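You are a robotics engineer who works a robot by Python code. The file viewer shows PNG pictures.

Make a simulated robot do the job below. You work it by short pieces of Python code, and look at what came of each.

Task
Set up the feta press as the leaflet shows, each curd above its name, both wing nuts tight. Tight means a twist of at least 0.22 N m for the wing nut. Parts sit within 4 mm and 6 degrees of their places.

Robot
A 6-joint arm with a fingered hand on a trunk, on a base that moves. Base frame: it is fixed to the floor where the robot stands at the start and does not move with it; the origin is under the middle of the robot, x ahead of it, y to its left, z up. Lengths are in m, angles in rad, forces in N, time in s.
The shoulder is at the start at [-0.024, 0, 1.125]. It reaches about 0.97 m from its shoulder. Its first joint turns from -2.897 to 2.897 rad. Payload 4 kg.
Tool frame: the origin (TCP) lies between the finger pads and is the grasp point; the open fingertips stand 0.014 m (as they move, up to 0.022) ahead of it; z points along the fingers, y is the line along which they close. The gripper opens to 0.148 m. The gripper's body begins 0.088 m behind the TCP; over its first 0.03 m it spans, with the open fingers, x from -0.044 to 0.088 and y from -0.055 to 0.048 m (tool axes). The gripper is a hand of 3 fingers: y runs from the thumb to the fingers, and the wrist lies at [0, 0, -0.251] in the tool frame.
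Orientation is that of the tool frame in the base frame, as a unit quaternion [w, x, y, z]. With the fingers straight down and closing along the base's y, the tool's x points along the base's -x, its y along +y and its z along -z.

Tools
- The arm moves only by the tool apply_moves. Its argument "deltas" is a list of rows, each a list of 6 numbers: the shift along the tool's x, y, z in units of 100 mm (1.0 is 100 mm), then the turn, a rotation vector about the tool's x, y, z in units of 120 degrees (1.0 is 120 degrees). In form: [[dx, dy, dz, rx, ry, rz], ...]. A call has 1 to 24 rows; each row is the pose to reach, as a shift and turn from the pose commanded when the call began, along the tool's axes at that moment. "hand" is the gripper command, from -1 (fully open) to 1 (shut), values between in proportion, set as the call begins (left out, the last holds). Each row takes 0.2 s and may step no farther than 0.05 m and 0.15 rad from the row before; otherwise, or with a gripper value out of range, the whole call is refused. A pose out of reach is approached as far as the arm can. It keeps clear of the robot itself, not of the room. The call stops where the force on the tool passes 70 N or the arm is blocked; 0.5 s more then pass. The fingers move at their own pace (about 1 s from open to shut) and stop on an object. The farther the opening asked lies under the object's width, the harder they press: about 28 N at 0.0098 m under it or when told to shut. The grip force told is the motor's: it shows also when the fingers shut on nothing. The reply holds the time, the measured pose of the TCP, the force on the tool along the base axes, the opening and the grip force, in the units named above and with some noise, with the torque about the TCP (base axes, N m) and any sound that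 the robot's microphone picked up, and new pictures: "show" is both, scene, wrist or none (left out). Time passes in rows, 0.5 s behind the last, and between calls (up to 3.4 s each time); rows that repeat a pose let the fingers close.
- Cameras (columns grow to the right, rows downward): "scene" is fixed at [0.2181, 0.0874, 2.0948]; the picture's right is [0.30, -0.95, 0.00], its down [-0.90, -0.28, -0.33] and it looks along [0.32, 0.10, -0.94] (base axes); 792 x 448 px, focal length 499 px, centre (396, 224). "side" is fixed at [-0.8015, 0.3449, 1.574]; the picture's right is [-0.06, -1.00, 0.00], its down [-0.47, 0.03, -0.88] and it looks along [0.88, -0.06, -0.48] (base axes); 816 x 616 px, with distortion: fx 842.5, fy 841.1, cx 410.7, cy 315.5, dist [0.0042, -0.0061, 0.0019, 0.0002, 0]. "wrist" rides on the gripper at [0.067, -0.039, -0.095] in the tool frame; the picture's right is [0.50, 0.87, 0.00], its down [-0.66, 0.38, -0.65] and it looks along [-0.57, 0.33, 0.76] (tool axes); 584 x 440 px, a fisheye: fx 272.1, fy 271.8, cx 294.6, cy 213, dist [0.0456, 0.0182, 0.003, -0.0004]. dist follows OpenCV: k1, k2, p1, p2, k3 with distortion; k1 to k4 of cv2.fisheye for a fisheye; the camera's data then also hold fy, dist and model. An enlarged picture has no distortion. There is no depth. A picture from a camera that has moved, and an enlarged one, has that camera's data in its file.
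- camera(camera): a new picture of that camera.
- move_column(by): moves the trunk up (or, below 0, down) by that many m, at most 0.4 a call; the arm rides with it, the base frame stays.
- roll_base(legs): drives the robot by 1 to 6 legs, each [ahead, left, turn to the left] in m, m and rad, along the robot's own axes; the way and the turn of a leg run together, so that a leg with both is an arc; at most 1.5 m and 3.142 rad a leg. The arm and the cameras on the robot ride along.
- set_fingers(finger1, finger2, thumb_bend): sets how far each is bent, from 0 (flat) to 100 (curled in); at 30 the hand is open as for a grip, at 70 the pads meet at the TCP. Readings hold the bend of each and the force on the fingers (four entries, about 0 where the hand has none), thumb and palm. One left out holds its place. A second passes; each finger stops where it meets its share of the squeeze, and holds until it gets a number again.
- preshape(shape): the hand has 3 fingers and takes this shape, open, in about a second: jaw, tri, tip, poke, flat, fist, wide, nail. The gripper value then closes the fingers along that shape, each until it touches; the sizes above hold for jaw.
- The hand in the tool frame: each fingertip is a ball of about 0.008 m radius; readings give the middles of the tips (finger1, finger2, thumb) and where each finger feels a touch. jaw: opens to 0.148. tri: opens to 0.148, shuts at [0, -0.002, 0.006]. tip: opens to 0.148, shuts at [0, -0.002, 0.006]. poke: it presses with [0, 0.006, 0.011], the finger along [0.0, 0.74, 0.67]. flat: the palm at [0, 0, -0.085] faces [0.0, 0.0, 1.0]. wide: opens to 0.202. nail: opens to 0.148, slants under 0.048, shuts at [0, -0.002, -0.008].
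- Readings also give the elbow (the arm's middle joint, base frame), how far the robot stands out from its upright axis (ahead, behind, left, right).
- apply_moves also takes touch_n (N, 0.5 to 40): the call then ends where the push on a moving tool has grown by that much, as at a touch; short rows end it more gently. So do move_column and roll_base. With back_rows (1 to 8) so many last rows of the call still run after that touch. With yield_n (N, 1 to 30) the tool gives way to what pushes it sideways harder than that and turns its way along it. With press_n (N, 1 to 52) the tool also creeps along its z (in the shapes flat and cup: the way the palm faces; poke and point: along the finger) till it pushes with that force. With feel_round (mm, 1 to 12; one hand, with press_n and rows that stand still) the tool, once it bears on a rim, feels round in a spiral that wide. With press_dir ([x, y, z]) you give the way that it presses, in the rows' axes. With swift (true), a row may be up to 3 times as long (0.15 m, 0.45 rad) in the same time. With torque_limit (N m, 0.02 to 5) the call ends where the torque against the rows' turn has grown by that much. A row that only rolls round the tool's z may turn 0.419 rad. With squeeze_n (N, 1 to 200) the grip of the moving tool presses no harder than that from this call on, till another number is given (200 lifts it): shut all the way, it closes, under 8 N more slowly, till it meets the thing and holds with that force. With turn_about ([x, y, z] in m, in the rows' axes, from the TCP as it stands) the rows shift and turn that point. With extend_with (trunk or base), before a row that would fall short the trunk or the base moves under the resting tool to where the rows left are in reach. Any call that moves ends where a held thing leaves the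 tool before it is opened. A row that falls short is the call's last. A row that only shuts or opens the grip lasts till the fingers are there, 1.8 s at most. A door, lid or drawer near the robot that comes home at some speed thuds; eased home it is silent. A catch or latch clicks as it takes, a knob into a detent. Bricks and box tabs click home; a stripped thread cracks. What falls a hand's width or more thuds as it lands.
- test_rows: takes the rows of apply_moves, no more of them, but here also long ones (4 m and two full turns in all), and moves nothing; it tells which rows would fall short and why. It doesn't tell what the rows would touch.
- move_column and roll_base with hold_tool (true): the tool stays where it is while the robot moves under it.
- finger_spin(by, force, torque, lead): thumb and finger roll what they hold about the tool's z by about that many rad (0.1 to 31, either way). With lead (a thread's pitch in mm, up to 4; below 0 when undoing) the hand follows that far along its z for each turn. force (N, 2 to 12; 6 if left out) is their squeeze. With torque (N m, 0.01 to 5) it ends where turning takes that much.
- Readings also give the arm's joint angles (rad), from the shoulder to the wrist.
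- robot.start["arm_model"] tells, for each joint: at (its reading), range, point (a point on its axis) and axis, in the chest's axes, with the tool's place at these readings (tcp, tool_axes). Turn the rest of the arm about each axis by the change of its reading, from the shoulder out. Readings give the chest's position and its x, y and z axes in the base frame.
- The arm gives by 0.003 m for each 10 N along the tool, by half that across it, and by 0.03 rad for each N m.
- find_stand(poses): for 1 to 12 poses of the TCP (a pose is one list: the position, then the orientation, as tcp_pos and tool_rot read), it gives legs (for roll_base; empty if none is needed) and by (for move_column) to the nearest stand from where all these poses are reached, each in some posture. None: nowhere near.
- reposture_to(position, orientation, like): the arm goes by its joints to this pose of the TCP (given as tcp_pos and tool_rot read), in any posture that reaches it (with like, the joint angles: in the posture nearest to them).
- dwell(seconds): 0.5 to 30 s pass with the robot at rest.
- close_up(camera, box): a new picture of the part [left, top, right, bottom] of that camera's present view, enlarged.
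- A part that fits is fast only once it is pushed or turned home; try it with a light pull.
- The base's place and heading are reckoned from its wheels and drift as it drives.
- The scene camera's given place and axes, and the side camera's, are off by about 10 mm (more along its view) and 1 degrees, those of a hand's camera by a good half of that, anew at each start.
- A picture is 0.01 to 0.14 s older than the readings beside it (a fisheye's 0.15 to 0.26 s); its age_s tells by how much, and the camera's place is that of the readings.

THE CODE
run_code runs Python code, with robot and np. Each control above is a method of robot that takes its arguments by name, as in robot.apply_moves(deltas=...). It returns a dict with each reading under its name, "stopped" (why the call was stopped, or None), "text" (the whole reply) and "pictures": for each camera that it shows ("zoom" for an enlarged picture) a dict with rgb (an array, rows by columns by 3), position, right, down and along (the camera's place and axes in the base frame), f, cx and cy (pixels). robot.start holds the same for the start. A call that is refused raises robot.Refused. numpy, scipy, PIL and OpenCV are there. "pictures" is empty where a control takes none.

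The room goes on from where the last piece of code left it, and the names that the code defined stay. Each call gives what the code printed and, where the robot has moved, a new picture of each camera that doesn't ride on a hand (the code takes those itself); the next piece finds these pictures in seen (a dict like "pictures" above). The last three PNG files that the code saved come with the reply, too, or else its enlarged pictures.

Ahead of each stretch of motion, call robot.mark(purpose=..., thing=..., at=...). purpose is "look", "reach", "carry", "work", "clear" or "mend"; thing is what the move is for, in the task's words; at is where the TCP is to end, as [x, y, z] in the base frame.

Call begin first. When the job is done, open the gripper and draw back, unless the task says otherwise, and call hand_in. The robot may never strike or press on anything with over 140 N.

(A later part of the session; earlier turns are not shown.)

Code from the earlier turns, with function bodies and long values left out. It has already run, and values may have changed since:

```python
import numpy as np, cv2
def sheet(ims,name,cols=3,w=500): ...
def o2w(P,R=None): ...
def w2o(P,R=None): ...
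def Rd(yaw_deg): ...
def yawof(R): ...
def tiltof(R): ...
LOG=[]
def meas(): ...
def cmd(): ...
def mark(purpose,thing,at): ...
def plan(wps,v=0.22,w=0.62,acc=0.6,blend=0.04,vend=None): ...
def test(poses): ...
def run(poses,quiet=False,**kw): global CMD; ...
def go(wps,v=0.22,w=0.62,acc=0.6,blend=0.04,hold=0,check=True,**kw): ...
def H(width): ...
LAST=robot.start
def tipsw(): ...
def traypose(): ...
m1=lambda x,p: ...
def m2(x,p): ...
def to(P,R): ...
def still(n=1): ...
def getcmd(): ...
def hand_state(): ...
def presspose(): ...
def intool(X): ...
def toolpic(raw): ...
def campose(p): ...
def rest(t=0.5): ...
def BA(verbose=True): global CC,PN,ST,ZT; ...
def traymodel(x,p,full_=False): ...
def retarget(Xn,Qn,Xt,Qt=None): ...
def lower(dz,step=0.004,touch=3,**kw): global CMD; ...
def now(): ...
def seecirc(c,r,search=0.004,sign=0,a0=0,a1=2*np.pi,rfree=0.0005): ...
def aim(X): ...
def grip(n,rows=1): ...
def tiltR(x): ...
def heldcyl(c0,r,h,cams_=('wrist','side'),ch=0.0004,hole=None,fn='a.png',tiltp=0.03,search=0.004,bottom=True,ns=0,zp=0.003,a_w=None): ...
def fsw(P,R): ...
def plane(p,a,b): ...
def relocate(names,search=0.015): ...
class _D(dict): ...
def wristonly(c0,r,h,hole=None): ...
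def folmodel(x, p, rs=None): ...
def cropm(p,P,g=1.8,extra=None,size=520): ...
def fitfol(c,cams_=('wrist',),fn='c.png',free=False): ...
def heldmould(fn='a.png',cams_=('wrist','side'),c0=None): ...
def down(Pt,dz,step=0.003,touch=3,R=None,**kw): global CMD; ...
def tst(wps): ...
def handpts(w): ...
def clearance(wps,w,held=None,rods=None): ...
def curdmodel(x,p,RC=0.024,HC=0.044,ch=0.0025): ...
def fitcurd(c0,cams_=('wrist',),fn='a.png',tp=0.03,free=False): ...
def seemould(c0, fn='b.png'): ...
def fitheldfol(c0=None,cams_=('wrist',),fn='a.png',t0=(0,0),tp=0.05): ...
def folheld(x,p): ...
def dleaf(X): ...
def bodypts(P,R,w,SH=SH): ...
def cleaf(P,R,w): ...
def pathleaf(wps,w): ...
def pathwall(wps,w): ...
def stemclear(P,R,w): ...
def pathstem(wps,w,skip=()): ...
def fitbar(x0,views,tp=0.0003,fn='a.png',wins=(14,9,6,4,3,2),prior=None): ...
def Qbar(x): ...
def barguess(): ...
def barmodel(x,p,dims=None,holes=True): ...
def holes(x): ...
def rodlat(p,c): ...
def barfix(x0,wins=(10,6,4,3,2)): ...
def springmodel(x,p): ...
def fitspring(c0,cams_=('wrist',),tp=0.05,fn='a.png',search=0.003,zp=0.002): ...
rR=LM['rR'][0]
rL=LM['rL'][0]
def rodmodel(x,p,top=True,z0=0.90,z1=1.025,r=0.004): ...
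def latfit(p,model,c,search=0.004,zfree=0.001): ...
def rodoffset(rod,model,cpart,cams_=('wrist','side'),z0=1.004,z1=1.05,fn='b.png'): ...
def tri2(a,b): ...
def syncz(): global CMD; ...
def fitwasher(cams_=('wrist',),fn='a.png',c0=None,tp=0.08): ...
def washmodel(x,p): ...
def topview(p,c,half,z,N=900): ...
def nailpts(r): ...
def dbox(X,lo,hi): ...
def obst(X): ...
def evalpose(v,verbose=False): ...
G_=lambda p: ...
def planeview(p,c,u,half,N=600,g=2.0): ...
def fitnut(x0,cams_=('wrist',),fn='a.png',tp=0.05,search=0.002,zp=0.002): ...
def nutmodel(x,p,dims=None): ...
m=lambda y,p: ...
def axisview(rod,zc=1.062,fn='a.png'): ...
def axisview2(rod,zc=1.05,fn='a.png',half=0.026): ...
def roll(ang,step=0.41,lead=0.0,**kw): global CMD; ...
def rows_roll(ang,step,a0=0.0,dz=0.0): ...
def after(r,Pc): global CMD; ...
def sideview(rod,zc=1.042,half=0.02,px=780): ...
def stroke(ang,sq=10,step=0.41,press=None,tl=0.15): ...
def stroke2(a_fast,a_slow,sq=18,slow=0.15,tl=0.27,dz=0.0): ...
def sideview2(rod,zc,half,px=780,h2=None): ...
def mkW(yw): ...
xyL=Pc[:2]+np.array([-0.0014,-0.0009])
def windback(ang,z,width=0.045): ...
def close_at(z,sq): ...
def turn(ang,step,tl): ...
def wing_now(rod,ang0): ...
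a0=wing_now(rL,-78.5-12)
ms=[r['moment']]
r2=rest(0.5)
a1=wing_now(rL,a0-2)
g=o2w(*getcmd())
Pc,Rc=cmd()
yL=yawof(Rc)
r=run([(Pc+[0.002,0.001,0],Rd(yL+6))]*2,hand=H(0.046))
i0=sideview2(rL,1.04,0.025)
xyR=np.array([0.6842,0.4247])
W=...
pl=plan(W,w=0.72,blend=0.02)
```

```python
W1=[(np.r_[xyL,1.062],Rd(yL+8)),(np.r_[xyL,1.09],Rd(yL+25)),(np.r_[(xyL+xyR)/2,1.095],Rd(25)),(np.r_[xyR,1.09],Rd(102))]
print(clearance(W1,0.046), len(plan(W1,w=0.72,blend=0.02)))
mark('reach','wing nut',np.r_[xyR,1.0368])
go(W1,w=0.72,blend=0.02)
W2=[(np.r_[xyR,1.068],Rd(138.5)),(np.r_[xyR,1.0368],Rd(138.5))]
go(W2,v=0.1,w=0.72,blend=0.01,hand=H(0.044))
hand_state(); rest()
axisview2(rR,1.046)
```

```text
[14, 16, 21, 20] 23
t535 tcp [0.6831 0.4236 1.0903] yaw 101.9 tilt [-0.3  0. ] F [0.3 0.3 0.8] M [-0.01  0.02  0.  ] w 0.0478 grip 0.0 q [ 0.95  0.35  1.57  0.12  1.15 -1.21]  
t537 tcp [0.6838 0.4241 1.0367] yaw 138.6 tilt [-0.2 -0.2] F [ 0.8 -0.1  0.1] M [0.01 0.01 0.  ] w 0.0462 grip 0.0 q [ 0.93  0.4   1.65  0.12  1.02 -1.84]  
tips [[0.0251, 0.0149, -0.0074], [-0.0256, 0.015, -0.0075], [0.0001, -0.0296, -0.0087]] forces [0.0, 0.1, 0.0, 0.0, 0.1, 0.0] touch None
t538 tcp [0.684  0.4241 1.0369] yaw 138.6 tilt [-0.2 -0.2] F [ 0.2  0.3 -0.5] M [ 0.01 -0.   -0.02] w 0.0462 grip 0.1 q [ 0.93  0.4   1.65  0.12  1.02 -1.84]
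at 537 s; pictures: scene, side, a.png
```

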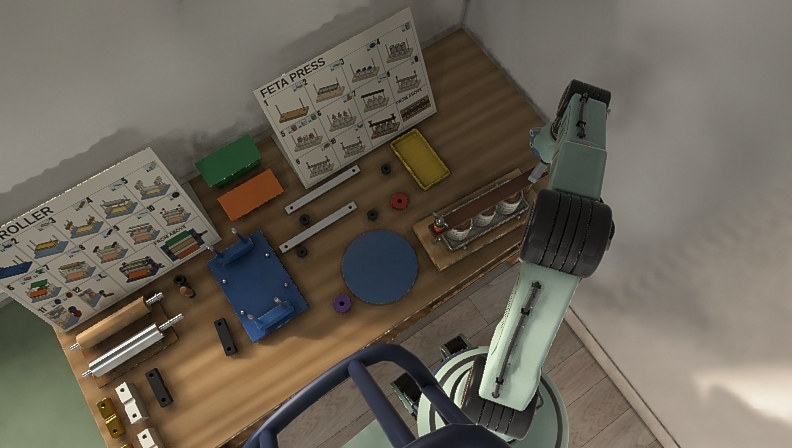

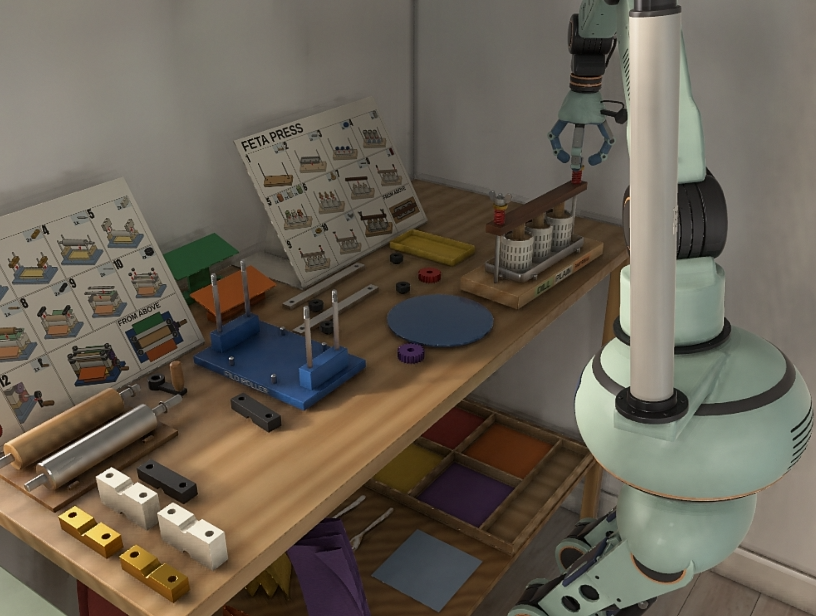

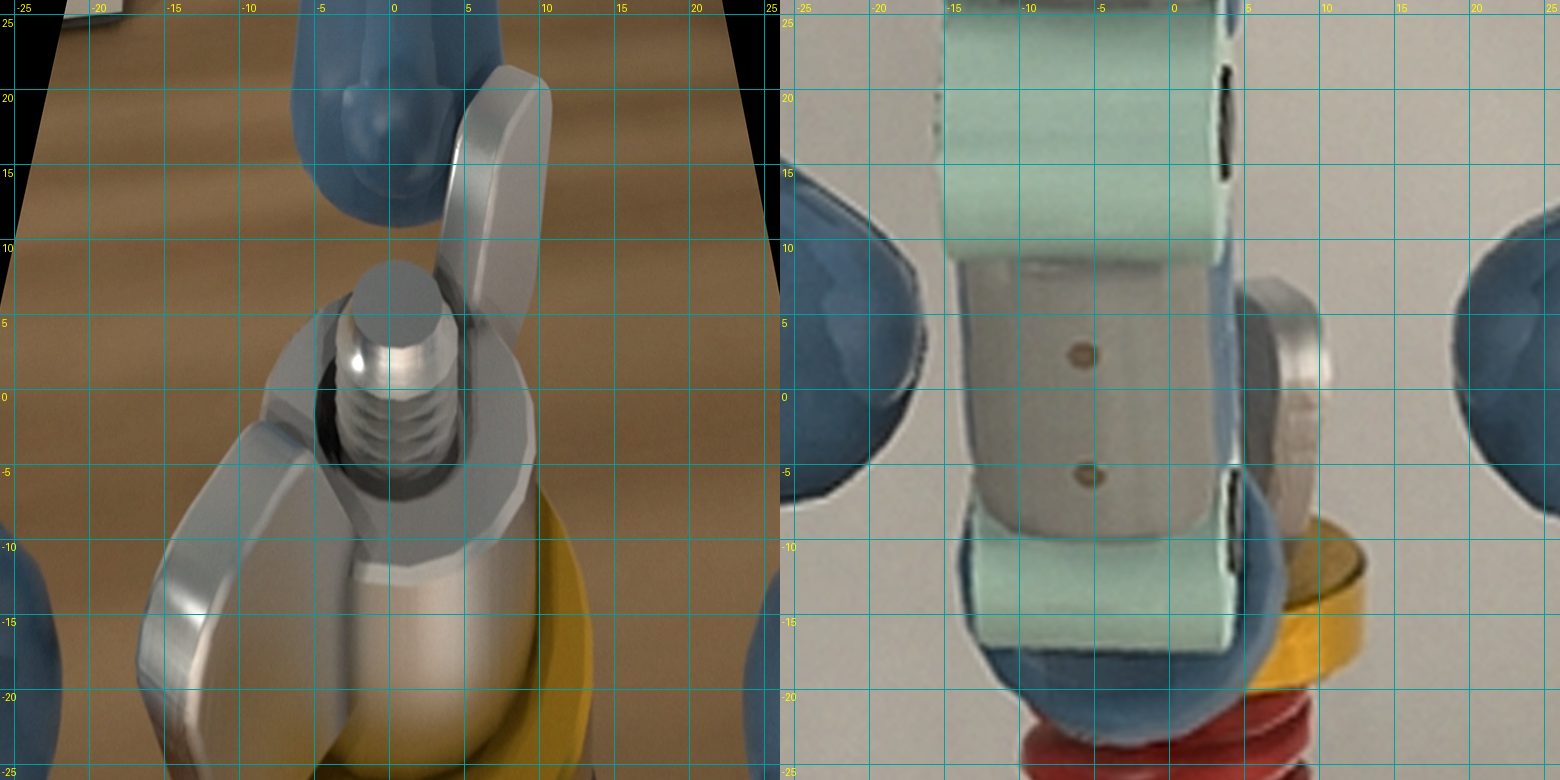

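```python
mark('work','wing nut',np.r_[xyR,1.036])
Pc,Rc=cmd()
r=robot.apply_moves(deltas=[[0.]*6]*5,hand=1,squeeze_n=18); after(r,Pc); hand_state()
r=turn(np.radians(270),0.25,0.24)
print(r['moment'])
sheet([sideview2(rL,1.03,0.025),sideview2(rR,1.03,0.025)],'a.png',2,780)
```

```text
t540 tcp [0.6832 0.4255 1.036 ] yaw 138.5 tilt [-0.2 -0.2] F [-2.4  1.1 -0.8] M [-0.01 -0.03  0.01] w 0.0137 grip 18.0 q [ 0.93  0.4   1.65  0.12  1.02 -1.84]  
tips [[0.0113, 0.0077, -0.0075], [-0.0115, 0.0071, -0.009], [-0.0002, -0.0158, -0.0093]] forces [14.6, 15.0, 0.0, 0.1, 13.5, 0.1] touch [[0.0076, 0.0043, -0.0061], [-0.0065, 0.004, -0.0066], [0.0002, -0.0099, -0.0071]]
t543 tcp [0.6849 0.4262 1.0371] yaw 34.4 tilt [ 0.2 -0.5] F [0.4 2.3 0.3] M [-0.06 -0.04  0.2 ] w 0.0132 grip 17.8 q [ 0.93  0.4   1.64  0.11  1.02 -0.02] STOP: stopped in row 8: the torque grew by the amount asked; the commanded pose is now the measured one 
  turned 105 deg stopped in row 8: the torque grew by the amount asked; the commanded pose is now the measured one moment [-0.07, 0.01, 0.2]
tips [[0.0095, 0.0052, -0.0091], [-0.0115, 0.0086, -0.0083], [-0.0003, -0.0159, -0.0085]] forces [12.0, 23.1, 0.1, 0.0, 16.9, 0.0] touch [[0.0058, 0.0029, -0.0067], [-0.0104, 0.003, -0.0031], [-0.0009, -0.0109, -0.0049]]
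[-0.07, 0.01, 0.2]
at 543 s; pictures: scene, side, a.png
```

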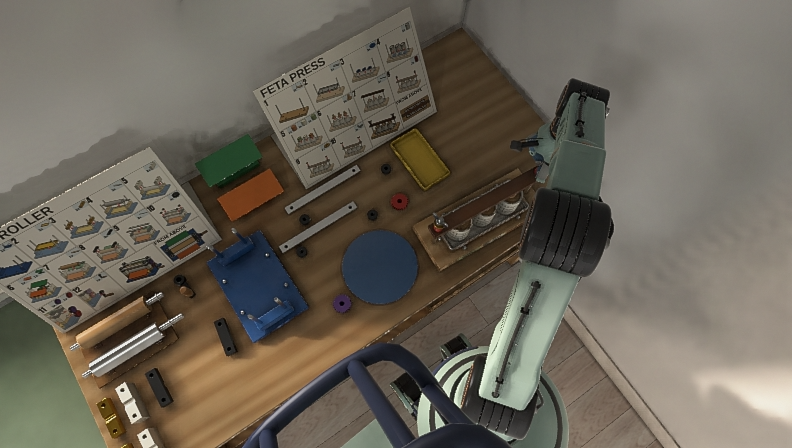

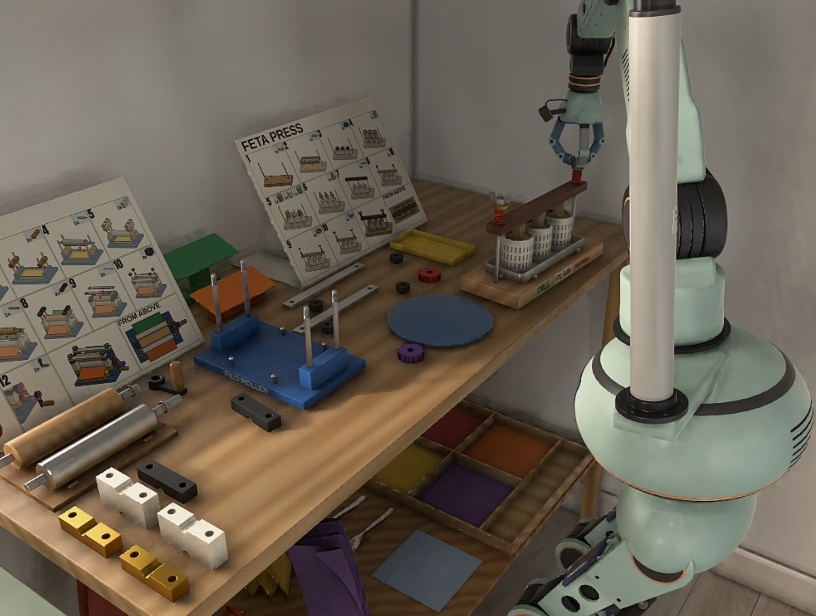

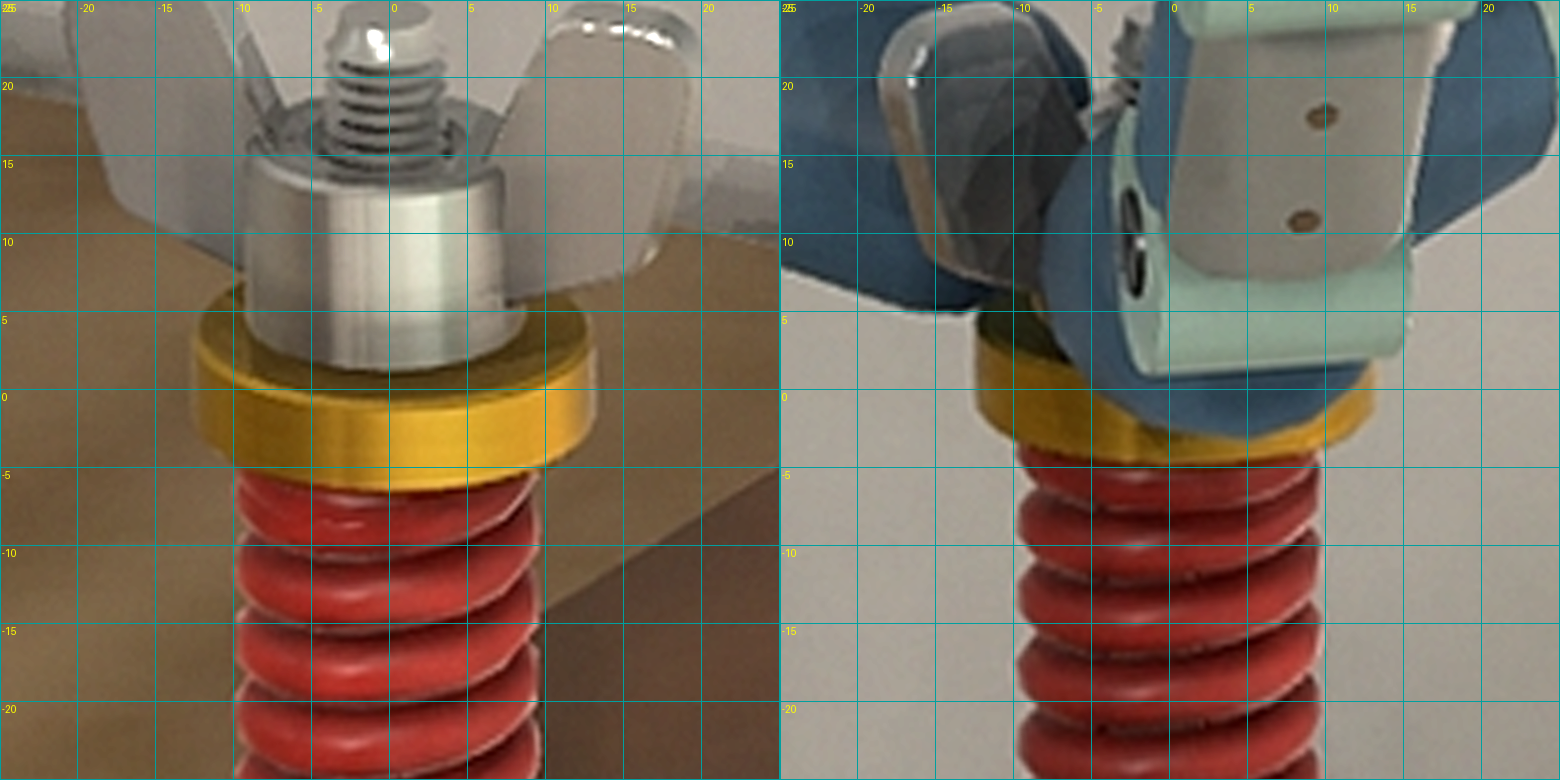

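```python
r=turn(0.9,0.05,0.16)
ms=[r['moment']]
r2=rest(0.5); ms.append(r2['moment']); print(ms, r2['mean force']); hand_state()
axisview2(rR,1.046)
```

```text
t546 tcp [0.6857 0.4256 1.0374] yaw 18.2 tilt [ 0.1 -0.6] F [1.2 2.9 0.6] M [-0.08 -0.01  0.26] w 0.0125 grip 17.5 q [0.93 0.41 1.64 0.11 1.02 0.27] STOP: stopped in row 7: the torque grew by the amount asked; the commanded pose is now the measured one 
  turned 16 deg stopped in row 7: the torque grew by the amount asked; the commanded pose is now the measured one moment [-0.07, 0.04, 0.26]
tips [[0.0095, 0.0052, -0.0091], [-0.0115, 0.0086, -0.0083], [0.0007, -0.0154, -0.0084]] forces [10.6, 25.3, 0.0, 0.0, 18.4, 0.0] touch [[0.0048, 0.0026, -0.0076], [-0.011, 0.0039, -0.0042], [-0.0021, -0.0115, -0.0047]]
t546 tcp [0.6857 0.4257 1.0374] yaw 18.0 tilt [ 0.1 -0.6] F [1.2 2.7 0.2] M [-0.06  0.01  0.24] w 0.0125 grip 18.3 q [0.93 0.41 1.64 0.11 1.02 0.27]  
[[-0.07, 0.04, 0.26], [-0.04, 0.05, 0.24]] [2.48, 0.93, 0.34]
tips [[0.0095, 0.0052, -0.0091], [-0.0115, 0.0086, -0.0083], [0.0007, -0.0154, -0.0084]] forces [10.7, 25.1, 0.0, 0.0, 18.5, 0.0] touch [[0.0053, 0.0039, -0.0073], [-0.0107, 0.0045, -0.004], [-0.0021, -0.0116, -0.0051]]
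at 546 s; pictures: scene, side, a.png
```

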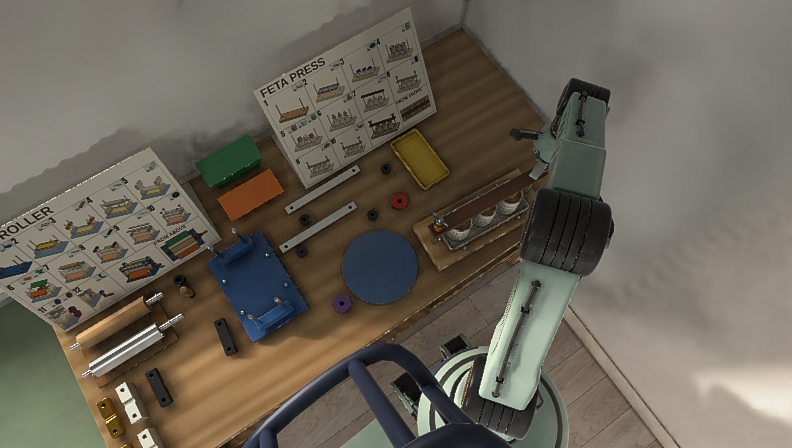

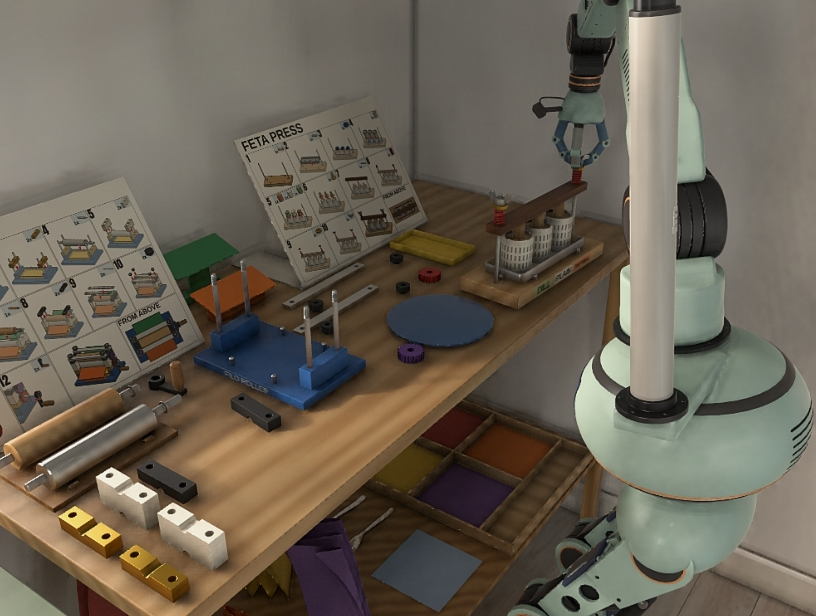

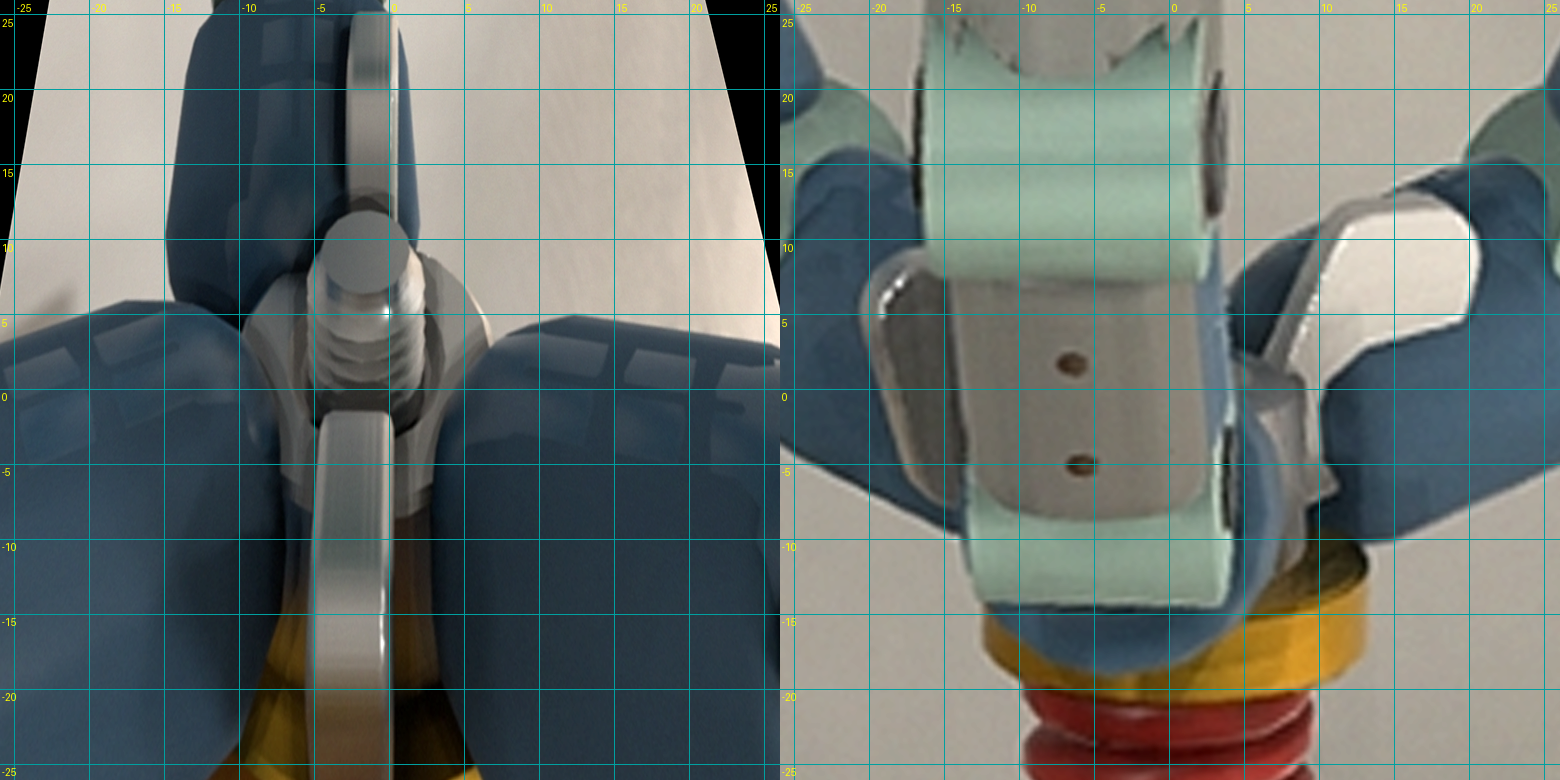

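```python
r=turn(0.4,0.025,0.13)
ms=[r['moment']]
r2=rest(0.5); ms.append(r2['moment']); print(ms, r2['mean force']); hand_state()
axisview2(rR,1.046)
```

```text
t549 tcp [0.6879 0.4265 1.0375] yaw 11.4 tilt [-0.  -1.1] F [ 1.  -0.1  0. ] M [-0.05  0.04  0.3 ] w 0.0126 grip 17.9 q [0.93 0.41 1.63 0.11 1.03 0.39] STOP: stopped in row 6: the torque grew by the amount asked; the commanded pose is now the measured one 
  turned 7 deg stopped in row 6: the torque grew by the amount asked; the commanded pose is now the measured one moment [-0.01, 0.06, 0.3]
tips [[0.0086, 0.0084, -0.0087], [-0.0101, 0.0092, -0.0086], [0.0, -0.0172, -0.0081]] forces [8.3, 26.7, 0.0, 0.1, 19.4, 0.1] touch [[0.0051, 0.0032, -0.0055], [-0.0121, 0.0043, -0.0053], [-0.0022, -0.0118, -0.0044]]
t549 tcp [0.6879 0.4265 1.0375] yaw 11.3 tilt [ 0.1 -1. ] F [ 1.6 -0.6  0. ] M [-0.03  0.01  0.28] w 0.0126 grip 17.7 q [0.93 0.41 1.63 0.11 1.03 0.39]  
[[-0.01, 0.06, 0.3], [-0.02, 0.03, 0.28]] [1.42, -0.6, 0.16]
tips [[0.0086, 0.0084, -0.0087], [-0.0101, 0.0092, -0.0086], [0.0, -0.0172, -0.0081]] forces [8.2, 26.1, 0.0, 0.0, 19.6, 0.1] touch [[0.0041, 0.0037, -0.0057], [-0.0119, 0.0039, -0.0051], [-0.0019, -0.0122, -0.0051]]
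at 549 s; pictures: scene, side, a.png
```

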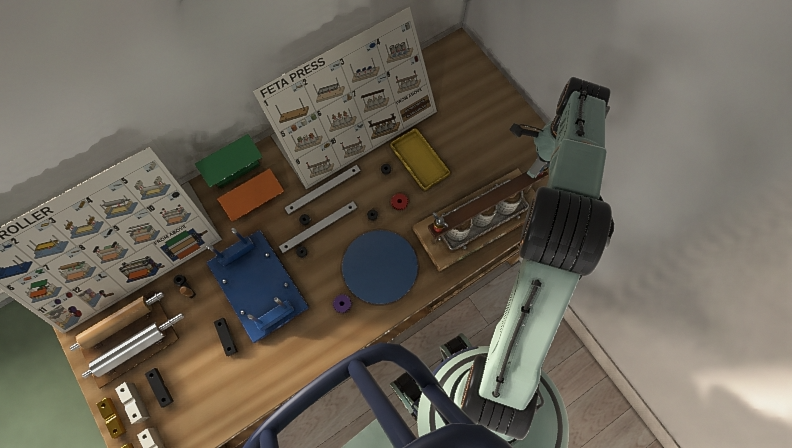

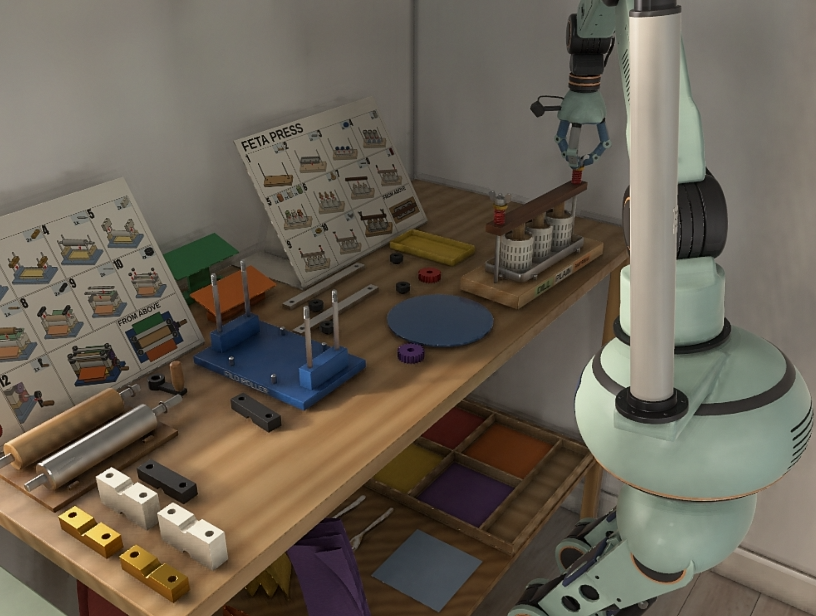

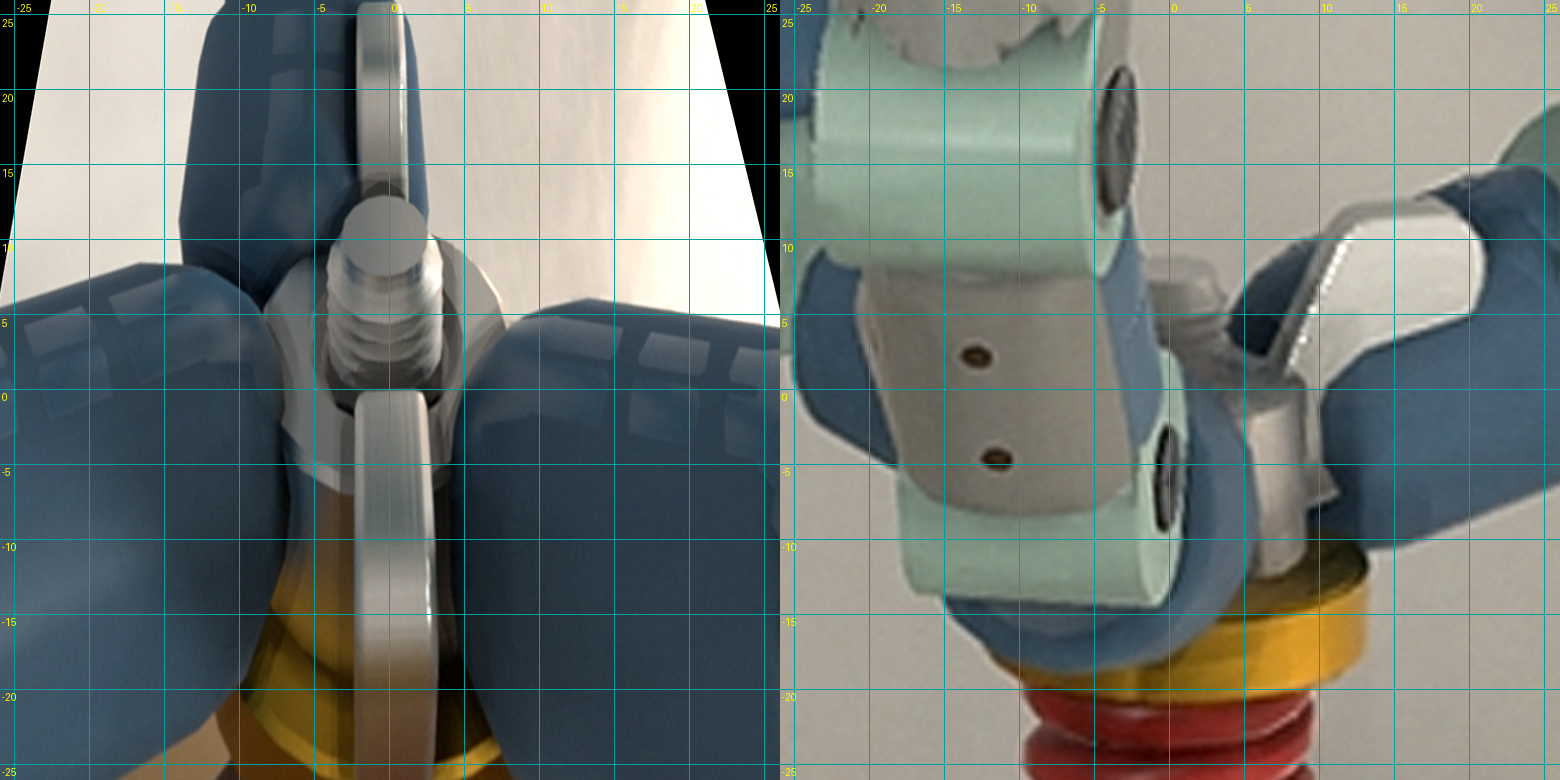

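```python
r=turn(0.45,0.025,0.17)
ms=[r['moment']]
r2=rest(0.5); ms.append(r2['moment']); print(ms, r2['mean force']); hand_state(); print([k for k in r if 'sound' in k or 'hear' in k])
axisview2(rR,1.046)
```

```text
t554 tcp [0.6886 0.4245 1.0367] yaw -4.6 tilt [-0.1 -1. ] F [ 3.  -0.3  0.2] M [-0.04  0.03  0.26] w 0.013 grip 17.9 q [0.93 0.42 1.63 0.11 1.04 0.66] STOP: stopped in row 14: the torque grew by the amount asked; the commanded pose is now the measured one 
  turned 16 deg stopped in row 14: the torque grew by the amount asked; the commanded pose is now the measured one moment [-0.01, 0.05, 0.26]
tips [[0.0105, 0.0056, -0.0079], [-0.0081, 0.0102, -0.0092], [-0.0004, -0.0184, -0.0095]] forces [7.6, 24.6, 0.0, 0.0, 21.0, 0.0] touch [[0.0064, 0.0011, -0.0065], [-0.0117, 0.0057, -0.0059], [0.0006, -0.0129, -0.0065]]
t555 tcp [0.6886 0.4245 1.0367] yaw -4.6 tilt [-0.1 -1. ] F [ 3.4 -0.9 -0.2] M [-0.04  0.06  0.29] w 0.013 grip 18.3 q [0.93 0.42 1.63 0.11 1.04 0.66]  
[[-0.01, 0.05, 0.26], [0.01, 0.07, 0.29]] [1.48, -2.71, 0.12]
tips [[0.0105, 0.0056, -0.0079], [-0.0081, 0.0102, -0.0092], [-0.0004, -0.0184, -0.0095]] forces [7.5, 24.1, 0.0, 0.0, 21.1, 0.1] touch [[0.0067, 0.0009, -0.0057], [-0.0105, 0.0073, -0.0064], [-0.0001, -0.0126, -0.0063]]
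[]
at 555 s; pictures: scene, side, a.png
```

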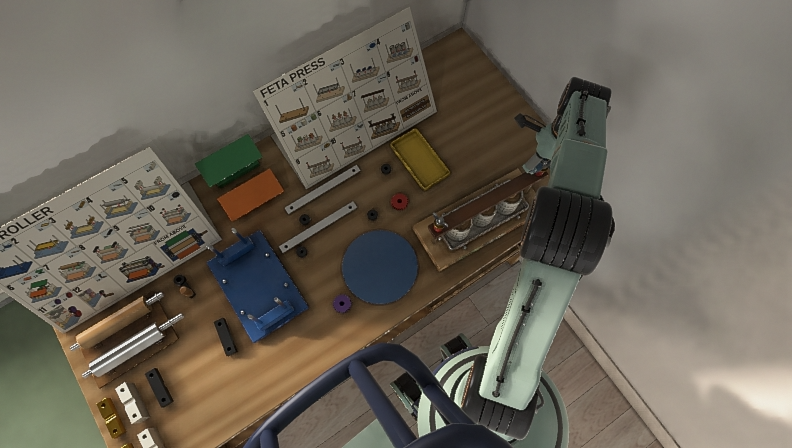

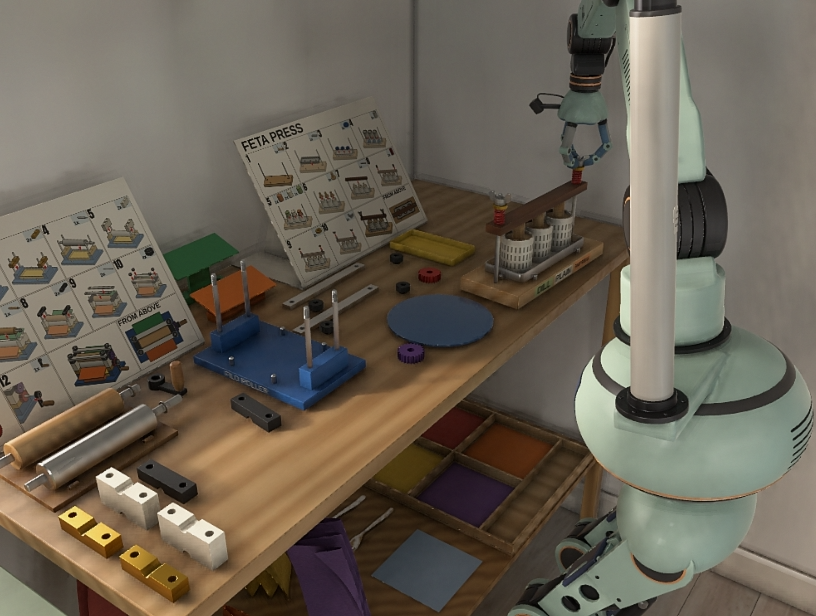

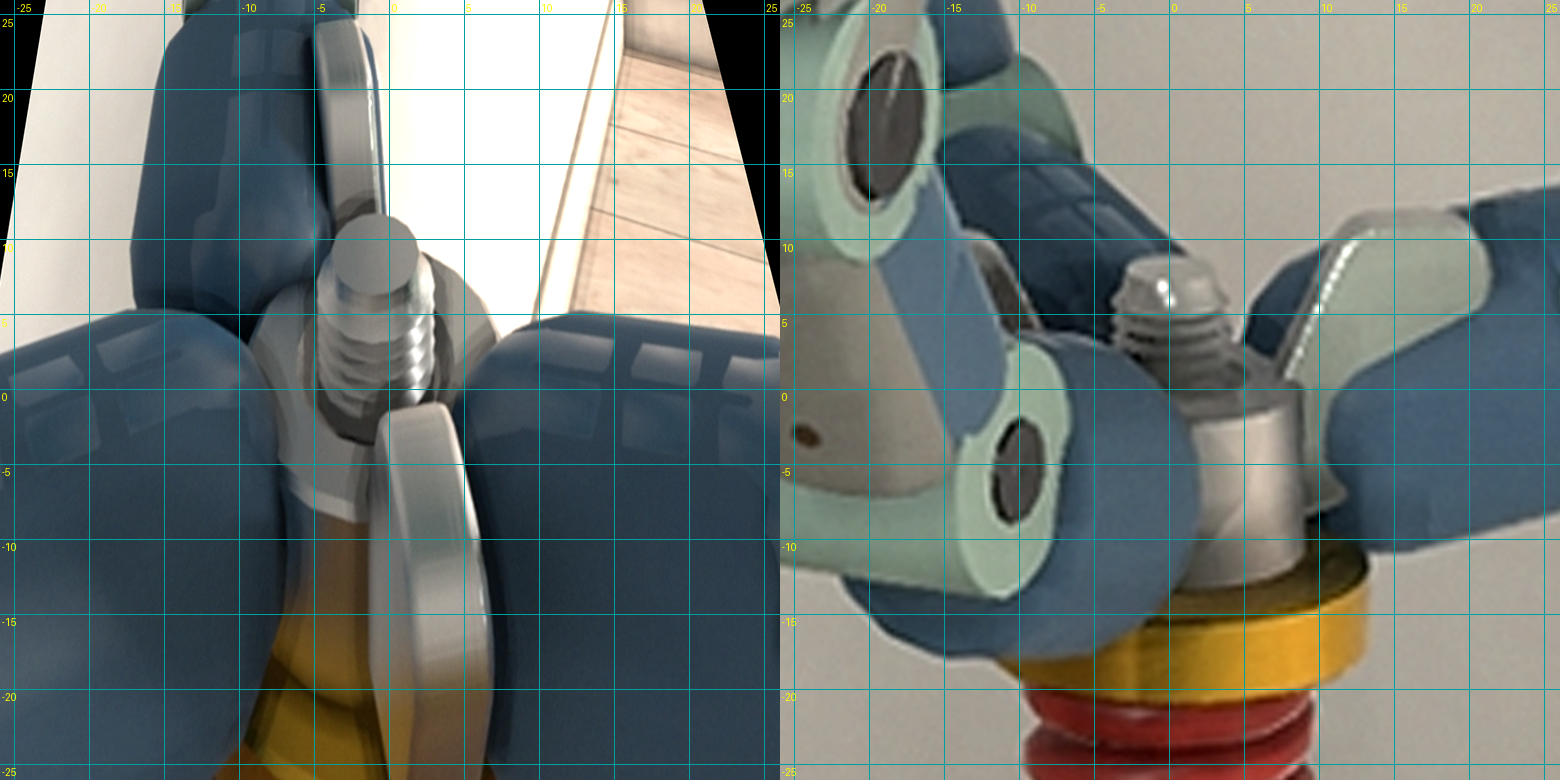

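```python
print([ (l['t'],k,l[k]) for l in LOG for k in l if 'sound' in k or 'heard' in k][-5:])
r=turn(np.radians(7),0.03,0.24)
ms=[r['moment']]
r2=rest(0.5); ms.append(r2['moment']); print(ms, r2['mean force']); hand_state(); print(r['text'])
axisview2(rR,1.046)
```

```text
[(63.3, 'heard', 'thud')]
t557 tcp [0.6887 0.4252 1.0365] yaw -11.3 tilt [-0.4 -1.1] F [ 3.4 -2.2  0.1] M [0.03 0.13 0.42] w 0.013 grip 18.0 q [0.93 0.42 1.62 0.11 1.04 0.78]  
  turned 6 deg None moment [0.11, 0.08, 0.42]
tips [[0.0094, 0.0053, -0.0096], [-0.0072, 0.0103, -0.0088], [-0.0004, -0.0184, -0.0095]] forces [8.8, 24.9, 0.1, 0.0, 23.5, 0.0] touch [[0.007, 0.0011, -0.0049], [-0.0131, 0.009, -0.0092], [0.0012, -0.0128, -0.0059]]
t557 tcp [0.6887 0.4252 1.0365] yaw -11.4 tilt [-0.4 -1.1] F [ 3.3 -1.9  0.9] M [0.04 0.09 0.45] w 0.013 grip 17.6 q [0.93 0.42 1.62 0.11 1.04 0.78]  
[[0.11, 0.08, 0.42], [0.09, 0.04, 0.45]] [0.97, -3.51, 0.2]
tips [[0.0094, 0.0053, -0.0096], [-0.0072, 0.0103, -0.0088], [-0.0004, -0.0184, -0.0095]] forces [8.9, 24.7, 0.1, 0.0, 23.4, 0.0] touch [[0.0065, 0.0011, -0.0048], [-0.0124, 0.0085, -0.0087], [0.0015, -0.0134, -0.0059]]
t: 556.7
tcp_pos: [0.8041, -0.1063, 1.0365]
tool_rot: [0.002, 0.943, 0.333, -0.01]
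wrist_force: [1.2, -3.8, 0.1]
moment: [0.11, 0.08, 0.42]
width: 0.013
finger_force: 18.0
shape: nail
bend: [73.0, 73.0, 57.0]
finger forces: [8.8, 24.9, 0.1, 0.0, 23.5, 0.0]
fingertips: [[0.0094, 0.0053, -0.0096], [-0.0072, 0.0103, -0.0088], [-0.0004, -0.0184, -0.0095]]
touch: [[0.007, 0.0011, -0.0049], [-0.0131, 0.009, -0.0092], [0.0012, -0.0128, -0.0059]]
joint angles: [0.93, 0.417, 0.0, 1.623, 0.11, 1.042, 0.778]
elbow: [0.4936, -0.0735, 1.435]
joints allow a turn about the tool's z of: [2.094, -3.665]
trunk travel left (down, up): [-0.275, 0.042]
robot x, y, heading: [0.298, -0.0732, 0.872]
stands out: [0.404, 0.278, 0.333, 0.468]
chest position: [0.2616, -0.1149, 1.1288]
chest axes: [[0.638, 0.7586, -0.132], [-0.7653, 0.6437, 0.0003], [0.0852, 0.1008, 0.9912]]
at 557 s; pictures: scene, side, a.png
```

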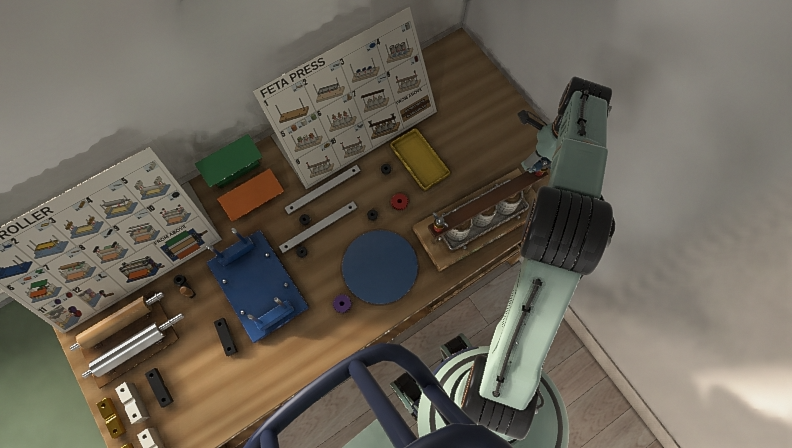

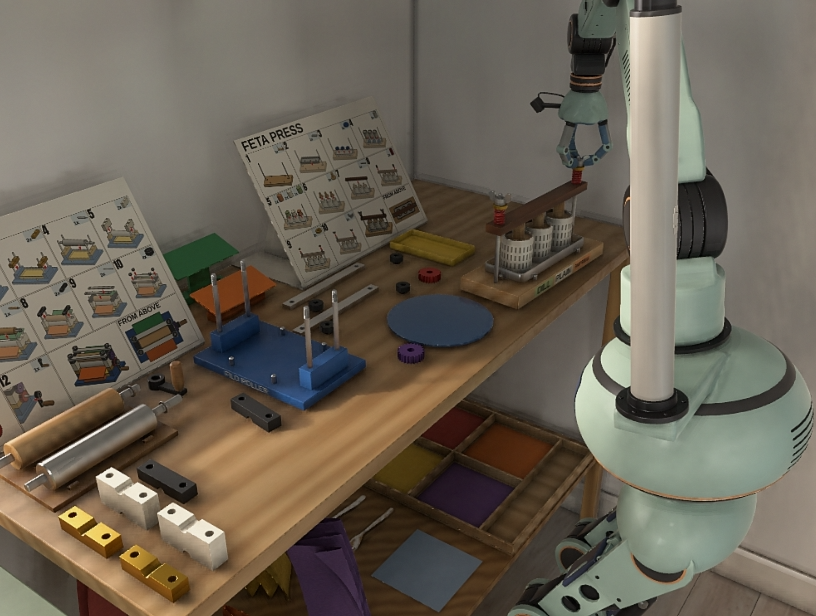

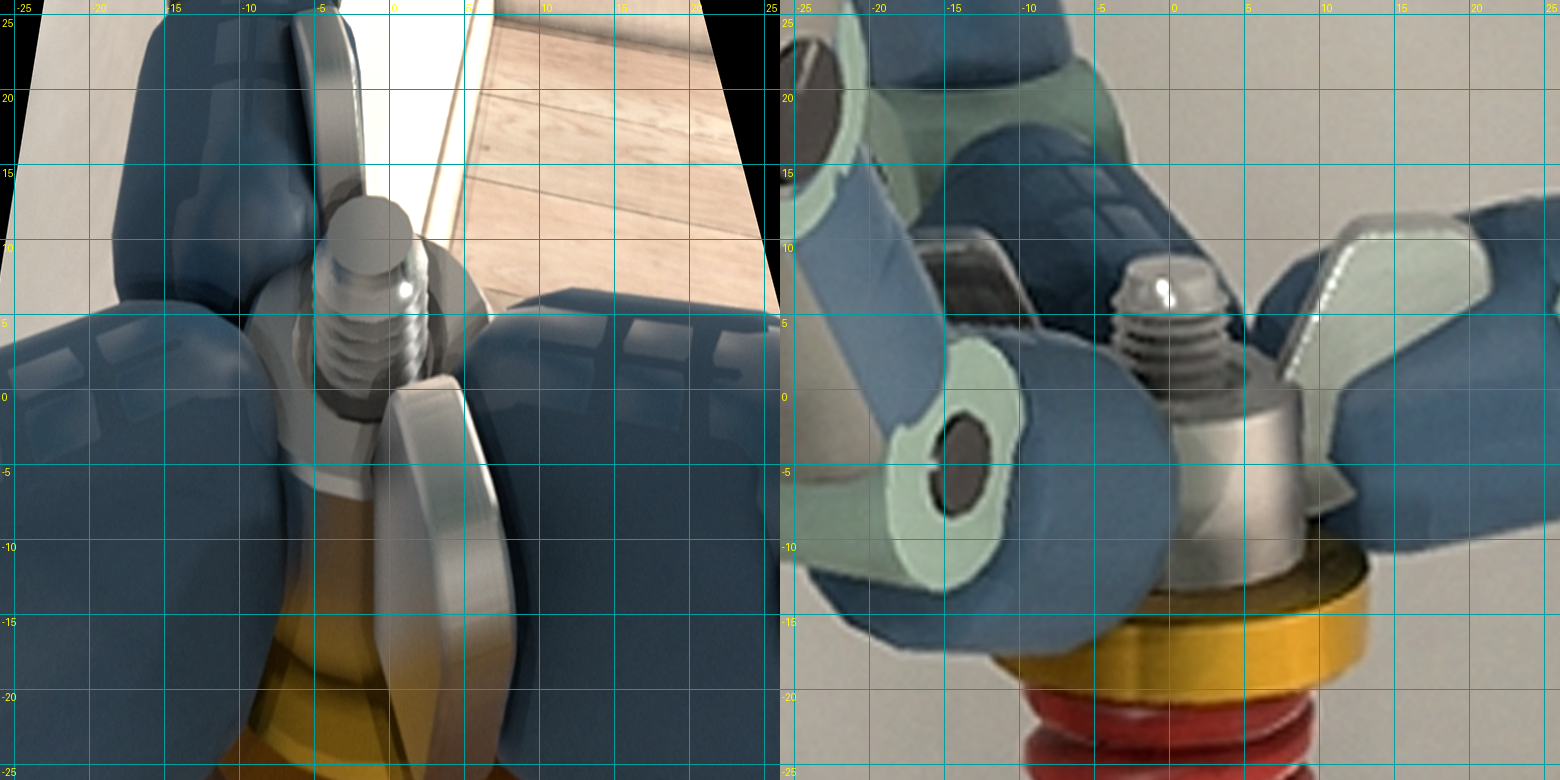

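```python
g=o2w(*getcmd()); CMD=w2o(g[0],g[1]); print(g[0],yawof(g[1]),tiltof(g[1]))
mark('clear','wing nut',np.r_[xyR,1.09])
Pc,Rc=cmd(); y1=yawof(Rc); d=np.r_[xyR,Pc[2]+0.001]-Pc
r=run([(Pc+d*0.35,Rd(y1+7.5)),(Pc+d*0.7,Rd(y1+15)),(Pc+d,Rd(y1+19))],hand=H(0.06)); hand_state()
i0=sideview2(rR,1.04,0.025)
if LAST['width']>0.05 and max(LAST['finger forces'])<1.5:
    mark('reach','wing nut',np.r_[xyL,1.036])
    W1=[(np.r_[xyR,1.07],Rd(y1+19)),(np.r_[xyR,1.095],Rd(y1+15)),(np.r_[xyL,1.095],Rd(-57)),(np.r_[xyL,1.078],Rd(-58))]
    print(clearance(W1,0.06))
    go(W1,blend=0.02)
    rest()
    x,bot=fitnut(np.r_[rL[:2],1.046,0,0,np.radians(-85.6)],fn='b.png',tp=0.005); print(now()[0],cmd()[0],meas()[0])
sheet([i0,sideview2(rR,1.04,0.025)],'a.png',2,780)
```

```text
[0.6877 0.4256 1.0361] -12.078833000625036 [-0.1047 -0.9763]
t559 tcp [0.6842 0.4236 1.0378] yaw 6.5 tilt [0.3 0.1] F [0.8 0.8 0.7] M [-0.02 -0.01  0.01] w 0.0606 grip 0.0 q [0.93 0.4  1.66 0.12 1.01 0.46]  
tips [[0.0334, 0.0192, -0.001], [-0.0333, 0.0188, -0.0014], [0.0004, -0.0368, -0.0008]] forces [0.1, 0.0, 0.1, 0.0, 0.0, 0.0] touch None
[22, 24, 30, 27]
t562 tcp [0.4072 0.4459 1.078 ] yaw -57.9 tilt [ 0.2 -0. ] F [-0.1 -0.1 -0.4] M [-0.02  0.04 -0.04] w 0.0606 grip 0.0 q [ 0.38 -0.06  2.12  0.06  0.96  2.17]  
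t562 tcp [0.4071 0.4458 1.078 ] yaw -57.8 tilt [0.2 0.1] F [0.1 0.6 0. ] M [ 0.02  0.01 -0.01] w 0.0606 grip 0.1 q [ 0.38 -0.06  2.12  0.06  0.96  2.16]  
nut top [0.4102 0.4469 1.0457] tilt [0.3605 0.0508] wings -82.47563188003438 bottom [0.4102 0.447  1.0337] inl 0.60 in tool [ 2.0553  0.5854 31.9476]
[0.4081 0.4462 1.0776] [0.4075 0.4473 1.078 ] [0.4071 0.4458 1.078 ]
at 562 s; pictures: scene, side, b.png, a.png
```

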